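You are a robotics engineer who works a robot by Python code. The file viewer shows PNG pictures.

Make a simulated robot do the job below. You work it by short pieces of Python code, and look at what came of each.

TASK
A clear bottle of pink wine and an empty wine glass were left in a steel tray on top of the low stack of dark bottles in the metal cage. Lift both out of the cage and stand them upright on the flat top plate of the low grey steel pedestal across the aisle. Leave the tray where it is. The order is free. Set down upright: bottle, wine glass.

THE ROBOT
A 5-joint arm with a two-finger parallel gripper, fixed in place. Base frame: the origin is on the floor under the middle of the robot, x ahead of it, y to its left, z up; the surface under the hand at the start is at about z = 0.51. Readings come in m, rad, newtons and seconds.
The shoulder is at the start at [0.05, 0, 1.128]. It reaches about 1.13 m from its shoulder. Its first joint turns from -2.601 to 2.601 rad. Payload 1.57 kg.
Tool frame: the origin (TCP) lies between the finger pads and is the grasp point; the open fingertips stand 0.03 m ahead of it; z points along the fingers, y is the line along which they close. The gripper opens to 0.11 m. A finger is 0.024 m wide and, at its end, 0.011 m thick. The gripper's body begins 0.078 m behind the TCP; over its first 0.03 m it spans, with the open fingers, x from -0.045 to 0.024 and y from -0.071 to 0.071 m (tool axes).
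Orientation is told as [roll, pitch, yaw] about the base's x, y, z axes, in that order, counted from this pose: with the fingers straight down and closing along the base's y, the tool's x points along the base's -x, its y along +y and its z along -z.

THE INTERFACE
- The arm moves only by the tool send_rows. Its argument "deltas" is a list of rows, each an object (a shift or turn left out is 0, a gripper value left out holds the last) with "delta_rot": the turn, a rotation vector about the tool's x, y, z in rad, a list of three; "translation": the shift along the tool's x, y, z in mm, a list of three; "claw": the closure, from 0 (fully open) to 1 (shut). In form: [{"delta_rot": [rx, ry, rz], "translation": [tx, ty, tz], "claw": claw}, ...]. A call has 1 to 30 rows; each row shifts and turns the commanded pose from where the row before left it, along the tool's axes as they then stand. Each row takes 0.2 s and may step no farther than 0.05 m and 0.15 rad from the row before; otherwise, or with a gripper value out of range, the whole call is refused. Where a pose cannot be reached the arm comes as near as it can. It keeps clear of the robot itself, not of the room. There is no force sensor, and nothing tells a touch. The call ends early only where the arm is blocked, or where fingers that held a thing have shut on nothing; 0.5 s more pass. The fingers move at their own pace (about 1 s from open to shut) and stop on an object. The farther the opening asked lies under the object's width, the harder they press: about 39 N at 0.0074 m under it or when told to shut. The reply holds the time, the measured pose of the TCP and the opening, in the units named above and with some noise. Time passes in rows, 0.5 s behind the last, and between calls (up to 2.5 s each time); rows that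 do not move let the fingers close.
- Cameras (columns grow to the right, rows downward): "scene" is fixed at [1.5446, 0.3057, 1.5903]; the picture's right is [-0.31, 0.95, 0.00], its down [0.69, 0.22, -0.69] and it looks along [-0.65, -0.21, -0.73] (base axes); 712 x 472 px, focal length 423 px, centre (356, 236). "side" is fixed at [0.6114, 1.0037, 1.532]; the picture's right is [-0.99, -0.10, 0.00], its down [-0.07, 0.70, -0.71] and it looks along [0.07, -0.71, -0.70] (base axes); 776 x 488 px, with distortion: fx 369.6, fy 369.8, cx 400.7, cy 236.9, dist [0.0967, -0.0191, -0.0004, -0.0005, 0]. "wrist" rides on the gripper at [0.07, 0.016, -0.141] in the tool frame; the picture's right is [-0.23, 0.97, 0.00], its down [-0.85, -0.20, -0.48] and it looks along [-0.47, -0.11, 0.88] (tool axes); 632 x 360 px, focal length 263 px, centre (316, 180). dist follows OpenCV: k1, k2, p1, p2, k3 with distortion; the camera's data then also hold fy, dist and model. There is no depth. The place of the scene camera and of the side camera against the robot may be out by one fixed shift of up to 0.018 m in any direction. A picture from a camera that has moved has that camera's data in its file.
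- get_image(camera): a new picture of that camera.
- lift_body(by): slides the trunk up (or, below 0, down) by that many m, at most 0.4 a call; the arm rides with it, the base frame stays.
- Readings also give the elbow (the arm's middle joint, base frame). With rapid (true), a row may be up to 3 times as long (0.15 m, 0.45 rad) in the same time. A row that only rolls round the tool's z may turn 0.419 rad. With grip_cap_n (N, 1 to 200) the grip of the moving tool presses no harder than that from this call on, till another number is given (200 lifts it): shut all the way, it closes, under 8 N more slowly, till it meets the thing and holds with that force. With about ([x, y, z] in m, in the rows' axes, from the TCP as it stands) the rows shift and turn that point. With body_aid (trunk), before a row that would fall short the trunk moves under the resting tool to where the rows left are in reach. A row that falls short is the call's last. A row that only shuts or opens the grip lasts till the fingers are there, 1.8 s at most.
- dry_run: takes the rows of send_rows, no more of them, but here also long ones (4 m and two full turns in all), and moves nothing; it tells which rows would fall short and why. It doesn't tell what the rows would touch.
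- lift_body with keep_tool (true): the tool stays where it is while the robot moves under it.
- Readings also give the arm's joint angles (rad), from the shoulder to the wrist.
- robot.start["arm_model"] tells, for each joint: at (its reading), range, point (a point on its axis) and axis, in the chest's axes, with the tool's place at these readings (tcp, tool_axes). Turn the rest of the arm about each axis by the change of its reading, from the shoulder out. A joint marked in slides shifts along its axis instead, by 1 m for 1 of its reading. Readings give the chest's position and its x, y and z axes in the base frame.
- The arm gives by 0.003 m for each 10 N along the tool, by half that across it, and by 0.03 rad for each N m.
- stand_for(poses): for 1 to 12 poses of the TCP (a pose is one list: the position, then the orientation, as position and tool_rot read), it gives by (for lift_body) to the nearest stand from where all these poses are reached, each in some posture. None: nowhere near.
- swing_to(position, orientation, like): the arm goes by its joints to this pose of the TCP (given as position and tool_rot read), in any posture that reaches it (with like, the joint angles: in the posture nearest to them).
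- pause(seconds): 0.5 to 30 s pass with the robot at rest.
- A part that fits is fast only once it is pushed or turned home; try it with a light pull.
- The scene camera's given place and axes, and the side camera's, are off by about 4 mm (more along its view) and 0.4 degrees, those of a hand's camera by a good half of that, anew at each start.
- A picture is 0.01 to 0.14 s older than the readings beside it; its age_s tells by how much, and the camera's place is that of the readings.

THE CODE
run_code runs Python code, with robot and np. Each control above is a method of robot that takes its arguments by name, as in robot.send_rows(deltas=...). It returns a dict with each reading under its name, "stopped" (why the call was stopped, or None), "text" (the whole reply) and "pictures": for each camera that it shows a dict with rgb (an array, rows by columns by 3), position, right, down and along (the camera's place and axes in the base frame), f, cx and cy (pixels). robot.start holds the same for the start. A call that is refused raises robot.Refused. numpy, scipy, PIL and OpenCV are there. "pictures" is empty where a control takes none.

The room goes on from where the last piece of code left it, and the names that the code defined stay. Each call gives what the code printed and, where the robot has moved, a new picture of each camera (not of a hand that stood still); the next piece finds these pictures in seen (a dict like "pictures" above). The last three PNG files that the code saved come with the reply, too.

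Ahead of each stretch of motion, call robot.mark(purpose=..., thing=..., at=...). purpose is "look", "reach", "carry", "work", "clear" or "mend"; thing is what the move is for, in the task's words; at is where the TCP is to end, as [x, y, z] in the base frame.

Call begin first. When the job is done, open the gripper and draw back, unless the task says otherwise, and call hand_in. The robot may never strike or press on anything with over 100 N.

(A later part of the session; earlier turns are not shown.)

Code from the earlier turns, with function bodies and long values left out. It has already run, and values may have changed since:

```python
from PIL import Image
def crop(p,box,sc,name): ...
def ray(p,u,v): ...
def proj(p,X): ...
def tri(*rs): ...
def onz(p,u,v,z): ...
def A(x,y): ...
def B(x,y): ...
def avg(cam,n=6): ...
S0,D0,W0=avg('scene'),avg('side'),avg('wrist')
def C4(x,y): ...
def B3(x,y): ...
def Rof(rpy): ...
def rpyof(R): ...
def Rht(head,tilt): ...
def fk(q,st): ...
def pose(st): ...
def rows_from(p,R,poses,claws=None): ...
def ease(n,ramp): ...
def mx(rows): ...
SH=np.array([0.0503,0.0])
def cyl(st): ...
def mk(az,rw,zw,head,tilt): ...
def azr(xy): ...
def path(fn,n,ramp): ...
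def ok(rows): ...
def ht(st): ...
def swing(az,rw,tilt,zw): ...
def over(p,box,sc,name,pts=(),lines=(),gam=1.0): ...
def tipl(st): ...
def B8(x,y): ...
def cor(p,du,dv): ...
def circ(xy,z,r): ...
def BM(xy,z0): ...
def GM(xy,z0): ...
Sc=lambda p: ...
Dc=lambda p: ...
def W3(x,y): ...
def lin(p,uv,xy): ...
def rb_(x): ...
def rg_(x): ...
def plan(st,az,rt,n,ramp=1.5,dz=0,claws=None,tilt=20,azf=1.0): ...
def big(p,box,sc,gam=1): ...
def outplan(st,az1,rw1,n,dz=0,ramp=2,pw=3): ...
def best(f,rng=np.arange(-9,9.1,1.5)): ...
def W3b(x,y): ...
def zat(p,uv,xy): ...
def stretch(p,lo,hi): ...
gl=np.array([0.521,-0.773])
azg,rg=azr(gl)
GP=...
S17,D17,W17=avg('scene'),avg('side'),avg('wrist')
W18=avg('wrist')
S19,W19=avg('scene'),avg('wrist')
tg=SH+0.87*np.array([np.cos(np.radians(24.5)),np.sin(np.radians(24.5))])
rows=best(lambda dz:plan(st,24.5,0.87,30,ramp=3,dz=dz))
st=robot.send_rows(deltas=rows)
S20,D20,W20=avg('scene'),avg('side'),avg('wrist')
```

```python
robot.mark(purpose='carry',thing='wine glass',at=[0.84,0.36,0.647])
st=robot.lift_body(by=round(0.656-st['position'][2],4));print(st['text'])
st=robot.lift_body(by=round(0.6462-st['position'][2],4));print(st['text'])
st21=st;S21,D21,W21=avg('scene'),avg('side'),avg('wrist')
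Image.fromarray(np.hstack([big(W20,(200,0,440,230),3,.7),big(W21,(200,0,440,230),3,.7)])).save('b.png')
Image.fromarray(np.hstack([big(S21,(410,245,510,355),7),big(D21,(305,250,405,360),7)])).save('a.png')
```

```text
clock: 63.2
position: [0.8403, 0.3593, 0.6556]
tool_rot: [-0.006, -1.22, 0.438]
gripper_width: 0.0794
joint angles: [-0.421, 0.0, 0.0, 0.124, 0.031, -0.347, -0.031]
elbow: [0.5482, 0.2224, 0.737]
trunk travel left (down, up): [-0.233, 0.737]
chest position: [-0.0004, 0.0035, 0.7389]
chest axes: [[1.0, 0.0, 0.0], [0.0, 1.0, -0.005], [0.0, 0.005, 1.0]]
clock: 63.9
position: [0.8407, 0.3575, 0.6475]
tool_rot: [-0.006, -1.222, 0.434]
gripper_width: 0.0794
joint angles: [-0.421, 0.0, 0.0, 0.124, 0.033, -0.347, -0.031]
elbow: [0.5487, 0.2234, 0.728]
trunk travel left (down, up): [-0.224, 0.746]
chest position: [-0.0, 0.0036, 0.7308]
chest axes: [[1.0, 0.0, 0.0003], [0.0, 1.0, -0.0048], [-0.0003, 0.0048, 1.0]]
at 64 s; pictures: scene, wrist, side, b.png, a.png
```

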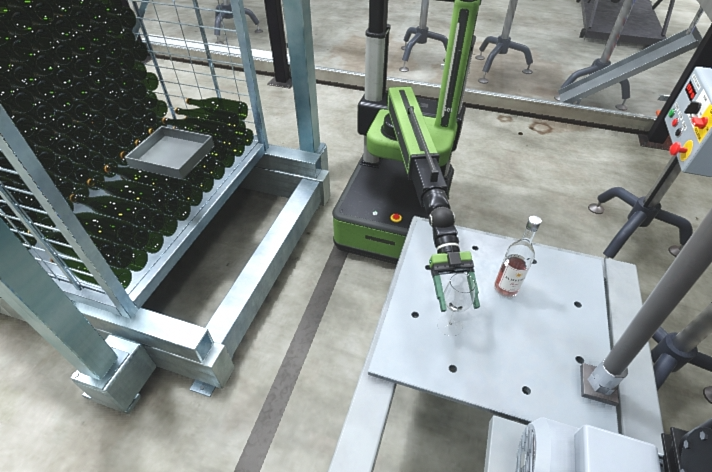

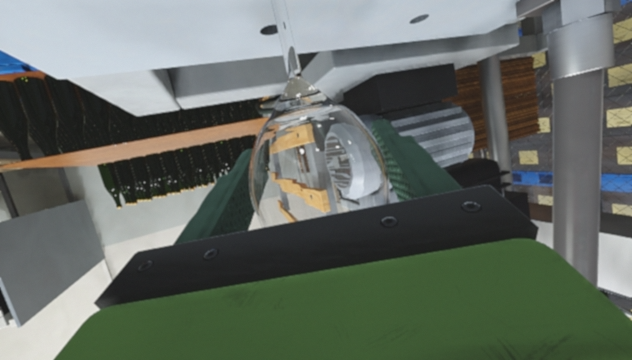

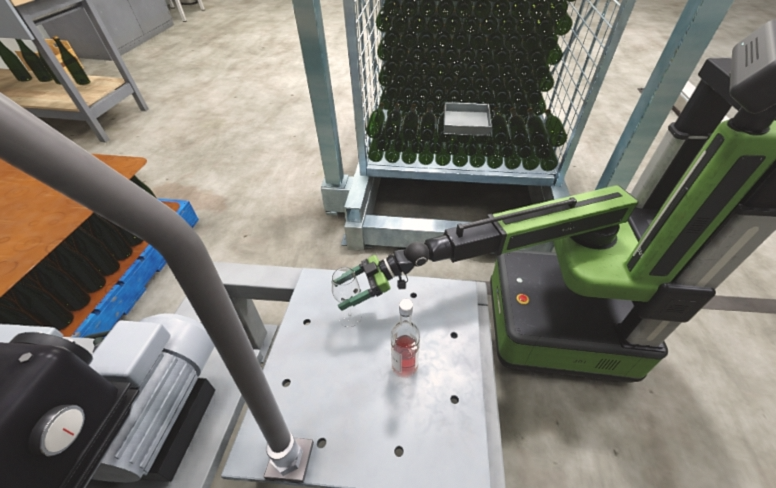

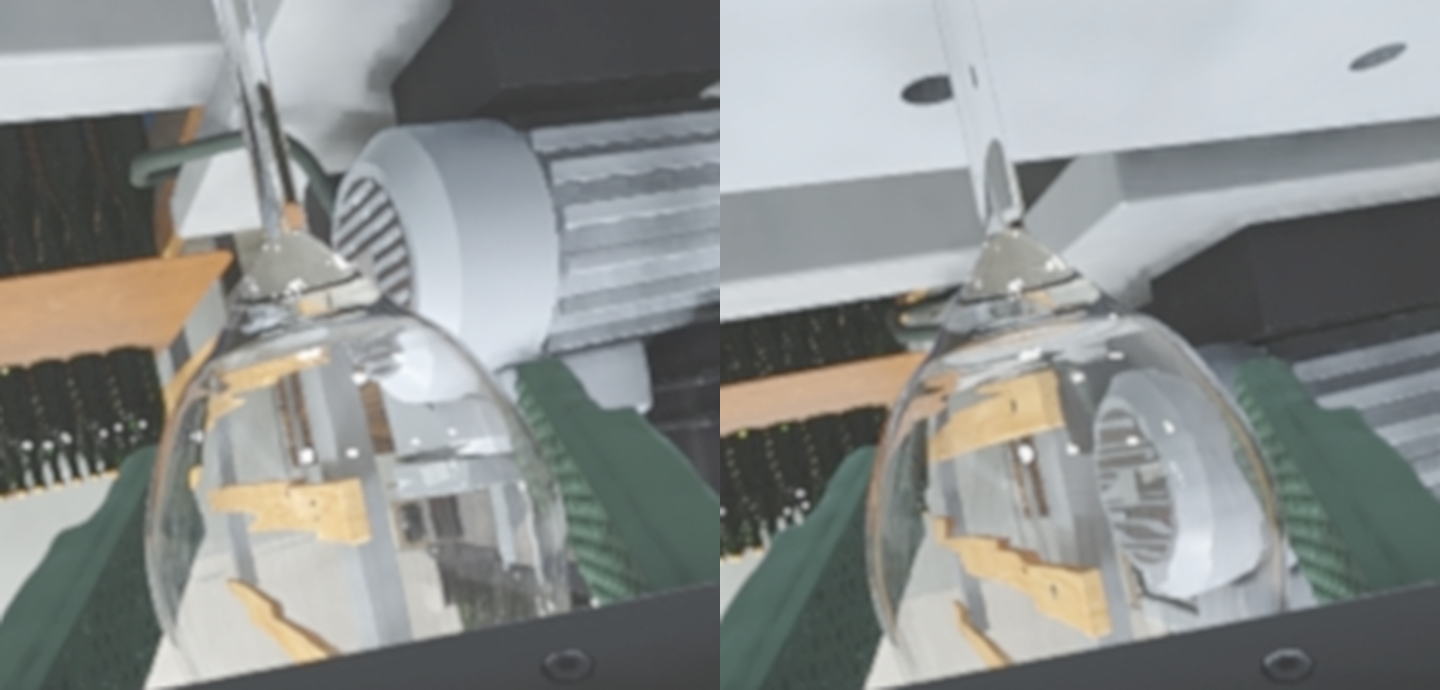

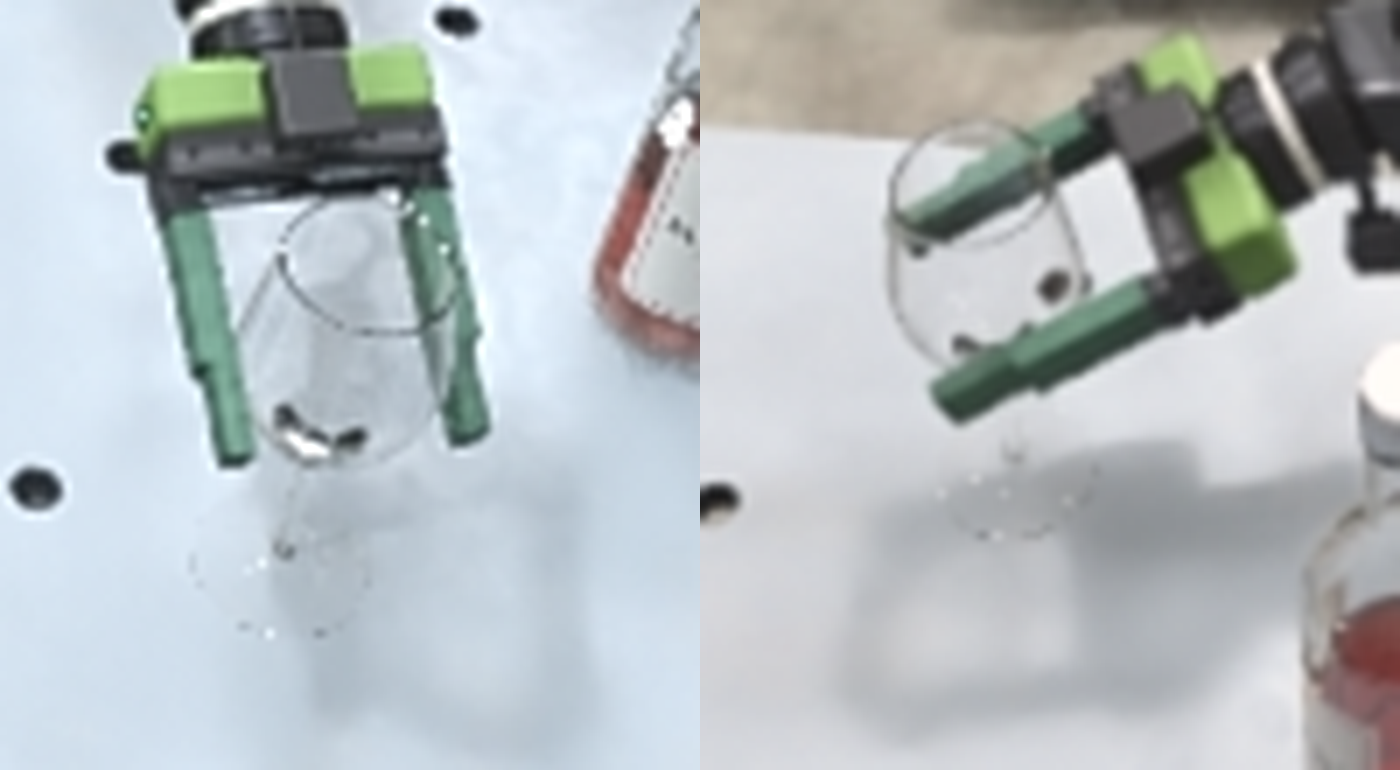

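```python
azp,rp=azr(st['position']);e=SH+0.752*np.array([np.cos(np.radians(azp)),np.sin(np.radians(azp))])
robot.mark(purpose='clear',thing='wine glass',at=[*map(float,e),0.647])
st=robot.send_rows(deltas=[{'claw':0.0}]);print(st['text'])
assert st['gripper_width']>0.105
rows=best(lambda dz:plan(st,azr(st['position'])[0],0.752,7,dz=dz),np.arange(-4.5,4.6,1.5))
st=robot.send_rows(deltas=rows);print(st['text'])
S22,D22,W22=avg('scene'),avg('side'),avg('wrist')
Image.fromarray(np.hstack([big(S22,(400,200,560,355),5),big(D22,(305,235,445,390),5)])).save('a.png')
```

```text
clock: 64.5
position: [0.8406, 0.3586, 0.6465]
tool_rot: [-0.004, -1.218, 0.437]
gripper_width: 0.1098
joint angles: [-0.421, 0.0, 0.0, 0.124, 0.033, -0.351, -0.031]
elbow: [0.5487, 0.2234, 0.728]
joints allow a turn about the tool's z of: [2.967, -2.967]
trunk travel left (down, up): [-0.224, 0.746]
chest position: [0.0001, 0.0037, 0.7307]
chest axes: [[1.0, 0.0, 0.0001], [0.0, 1.0, -0.0049], [-0.0001, 0.0049, 1.0]]
dz ok [-3.0, -1.5, 0.0, 1.5, 3.0, 4.5]
clock: 66.4
position: [0.733, 0.312, 0.649]
tool_rot: [0.004, -1.224, 0.417]
gripper_width: 0.1098
joint angles: [-0.424, 0.0, 0.0, 0.007, 0.0, -0.344, 0.005]
elbow: [0.4403, 0.1755, 0.729]
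joints allow a turn about the tool's z of: [2.967, -2.967]
trunk travel left (down, up): [-0.224, 0.746]
chest position: [0.0001, 0.0037, 0.7307]
chest axes: [[1.0, 0.0, 0.0001], [0.0, 1.0, -0.0049], [-0.0001, 0.0049, 1.0]]
at 66 s; pictures: scene, wrist, side, a.png
```

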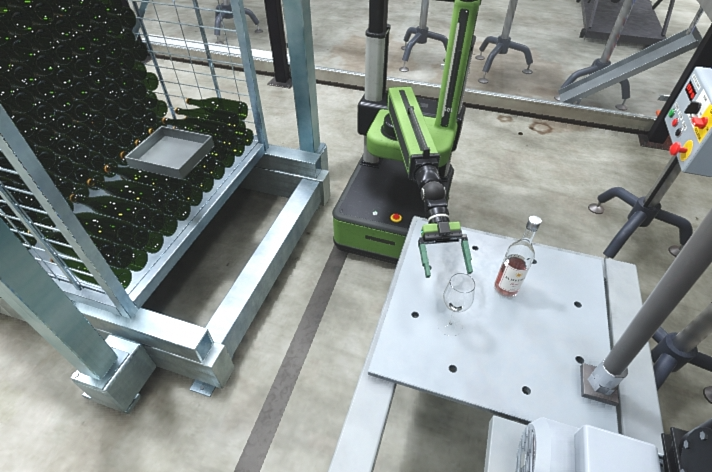

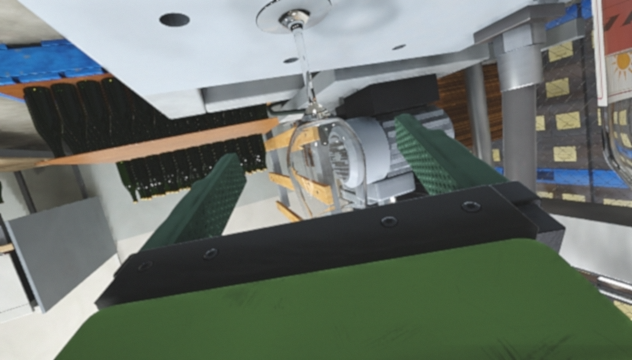

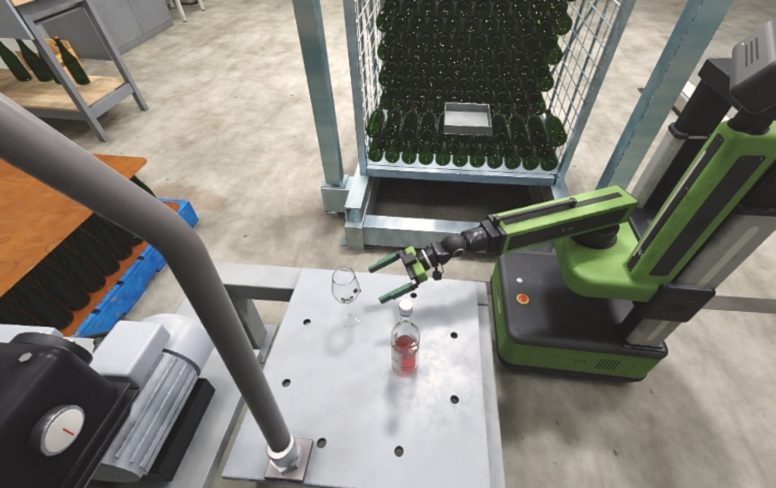

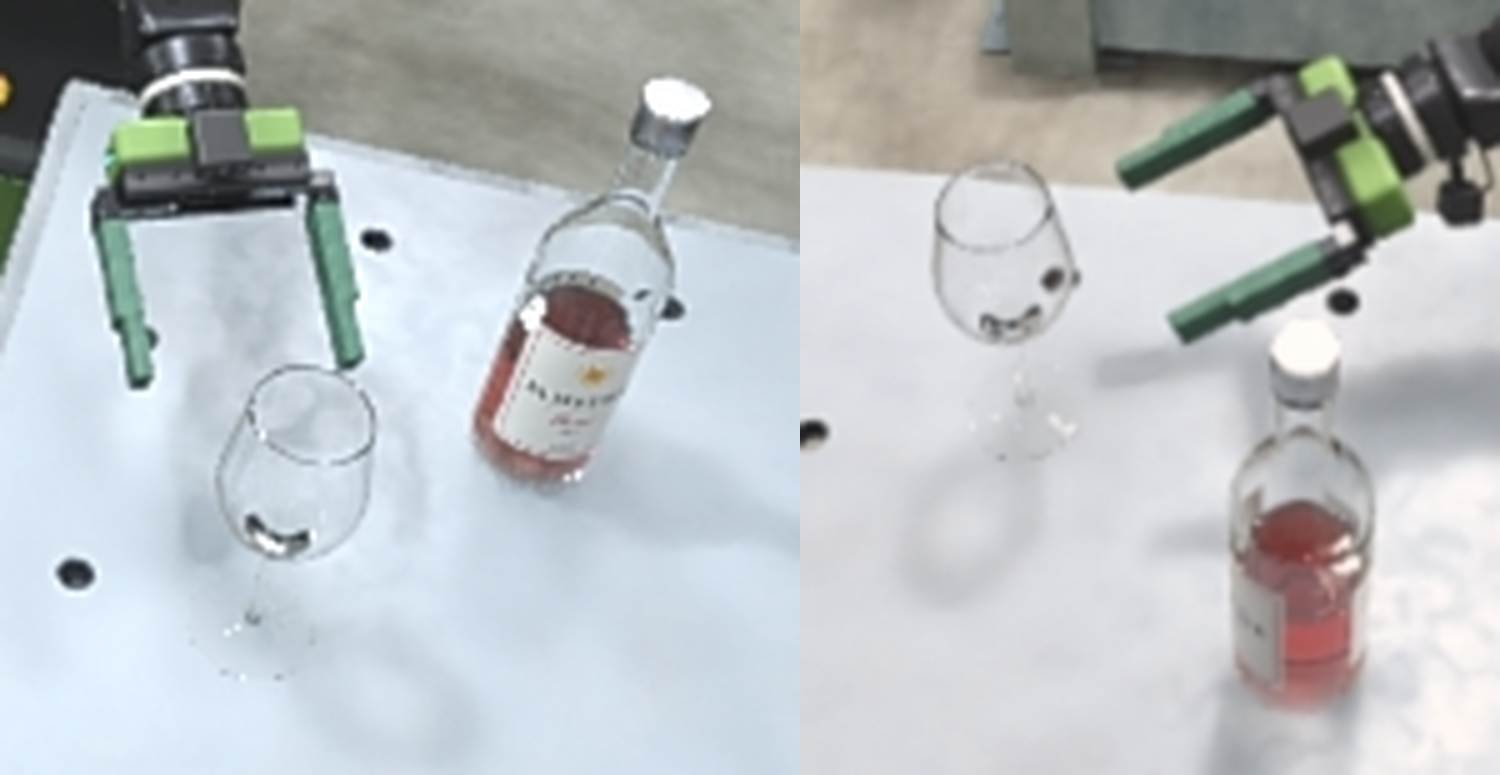

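```python
robot.mark(purpose='clear',thing='wine glass',at=[0.733,0.312,0.85])
st=robot.lift_body(by=0.2);print(st['text'])
S23=avg('scene')
Image.fromarray(np.hstack([big(S0,(110,70,230,190),5),big(S23,(110,70,230,190),5)])).save('a.png')
```

```text
clock: 69.2
position: [0.7356, 0.3132, 0.8486]
tool_rot: [0.004, -1.222, 0.417]
gripper_width: 0.1098
joint angles: [-0.422, 0.0, 0.0, 0.005, 0.002, -0.346, 0.003]
elbow: [0.438, 0.175, 0.9284]
trunk travel left (down, up): [-0.424, 0.546]
chest position: [0.0, 0.0051, 0.9309]
chest axes: [[1.0, 0.0, 0.0001], [0.0, 1.0, -0.0049], [-0.0001, 0.0049, 1.0]]
at 69 s; pictures: scene, wrist, side, a.png
```

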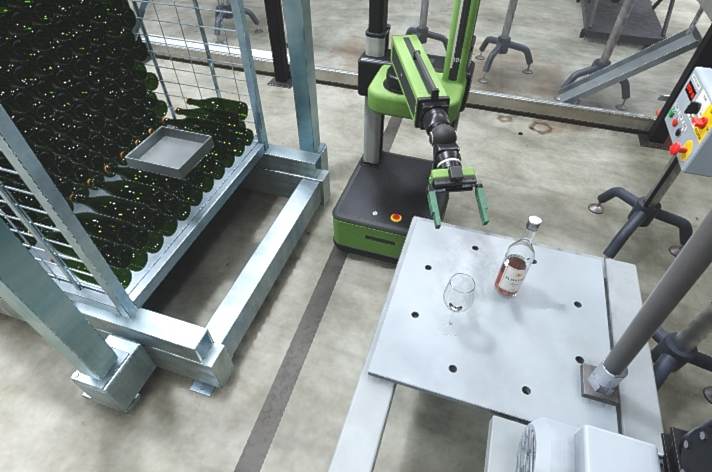

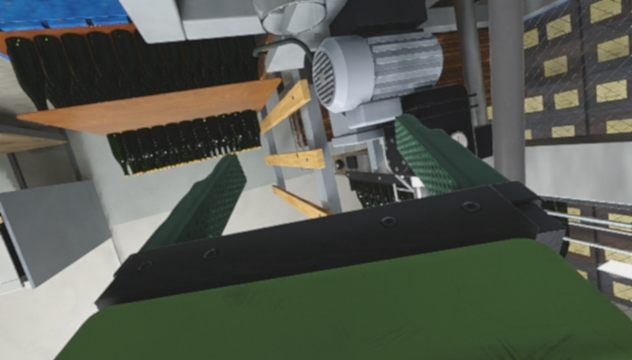

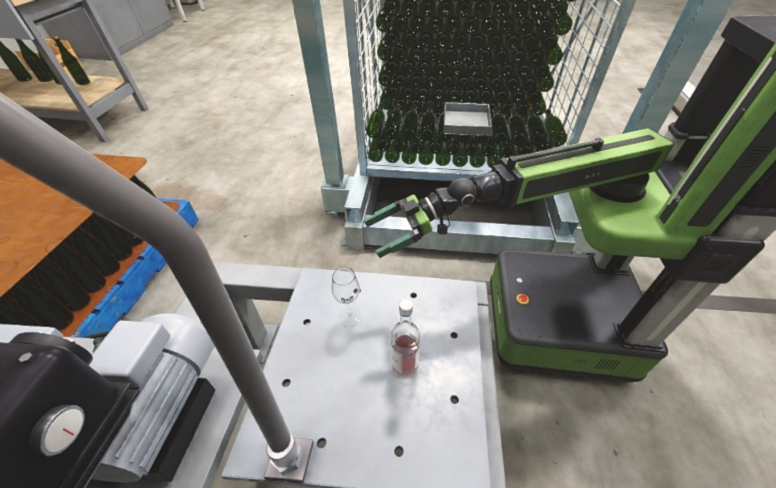

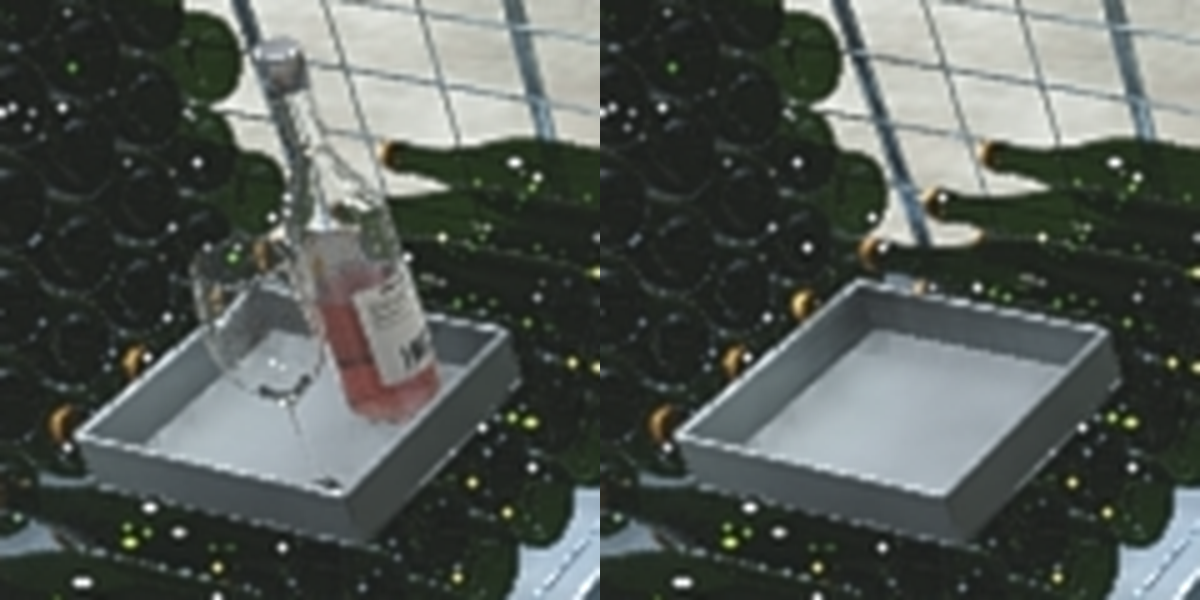

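Request:
hand_in()

```text
Handed in.
```

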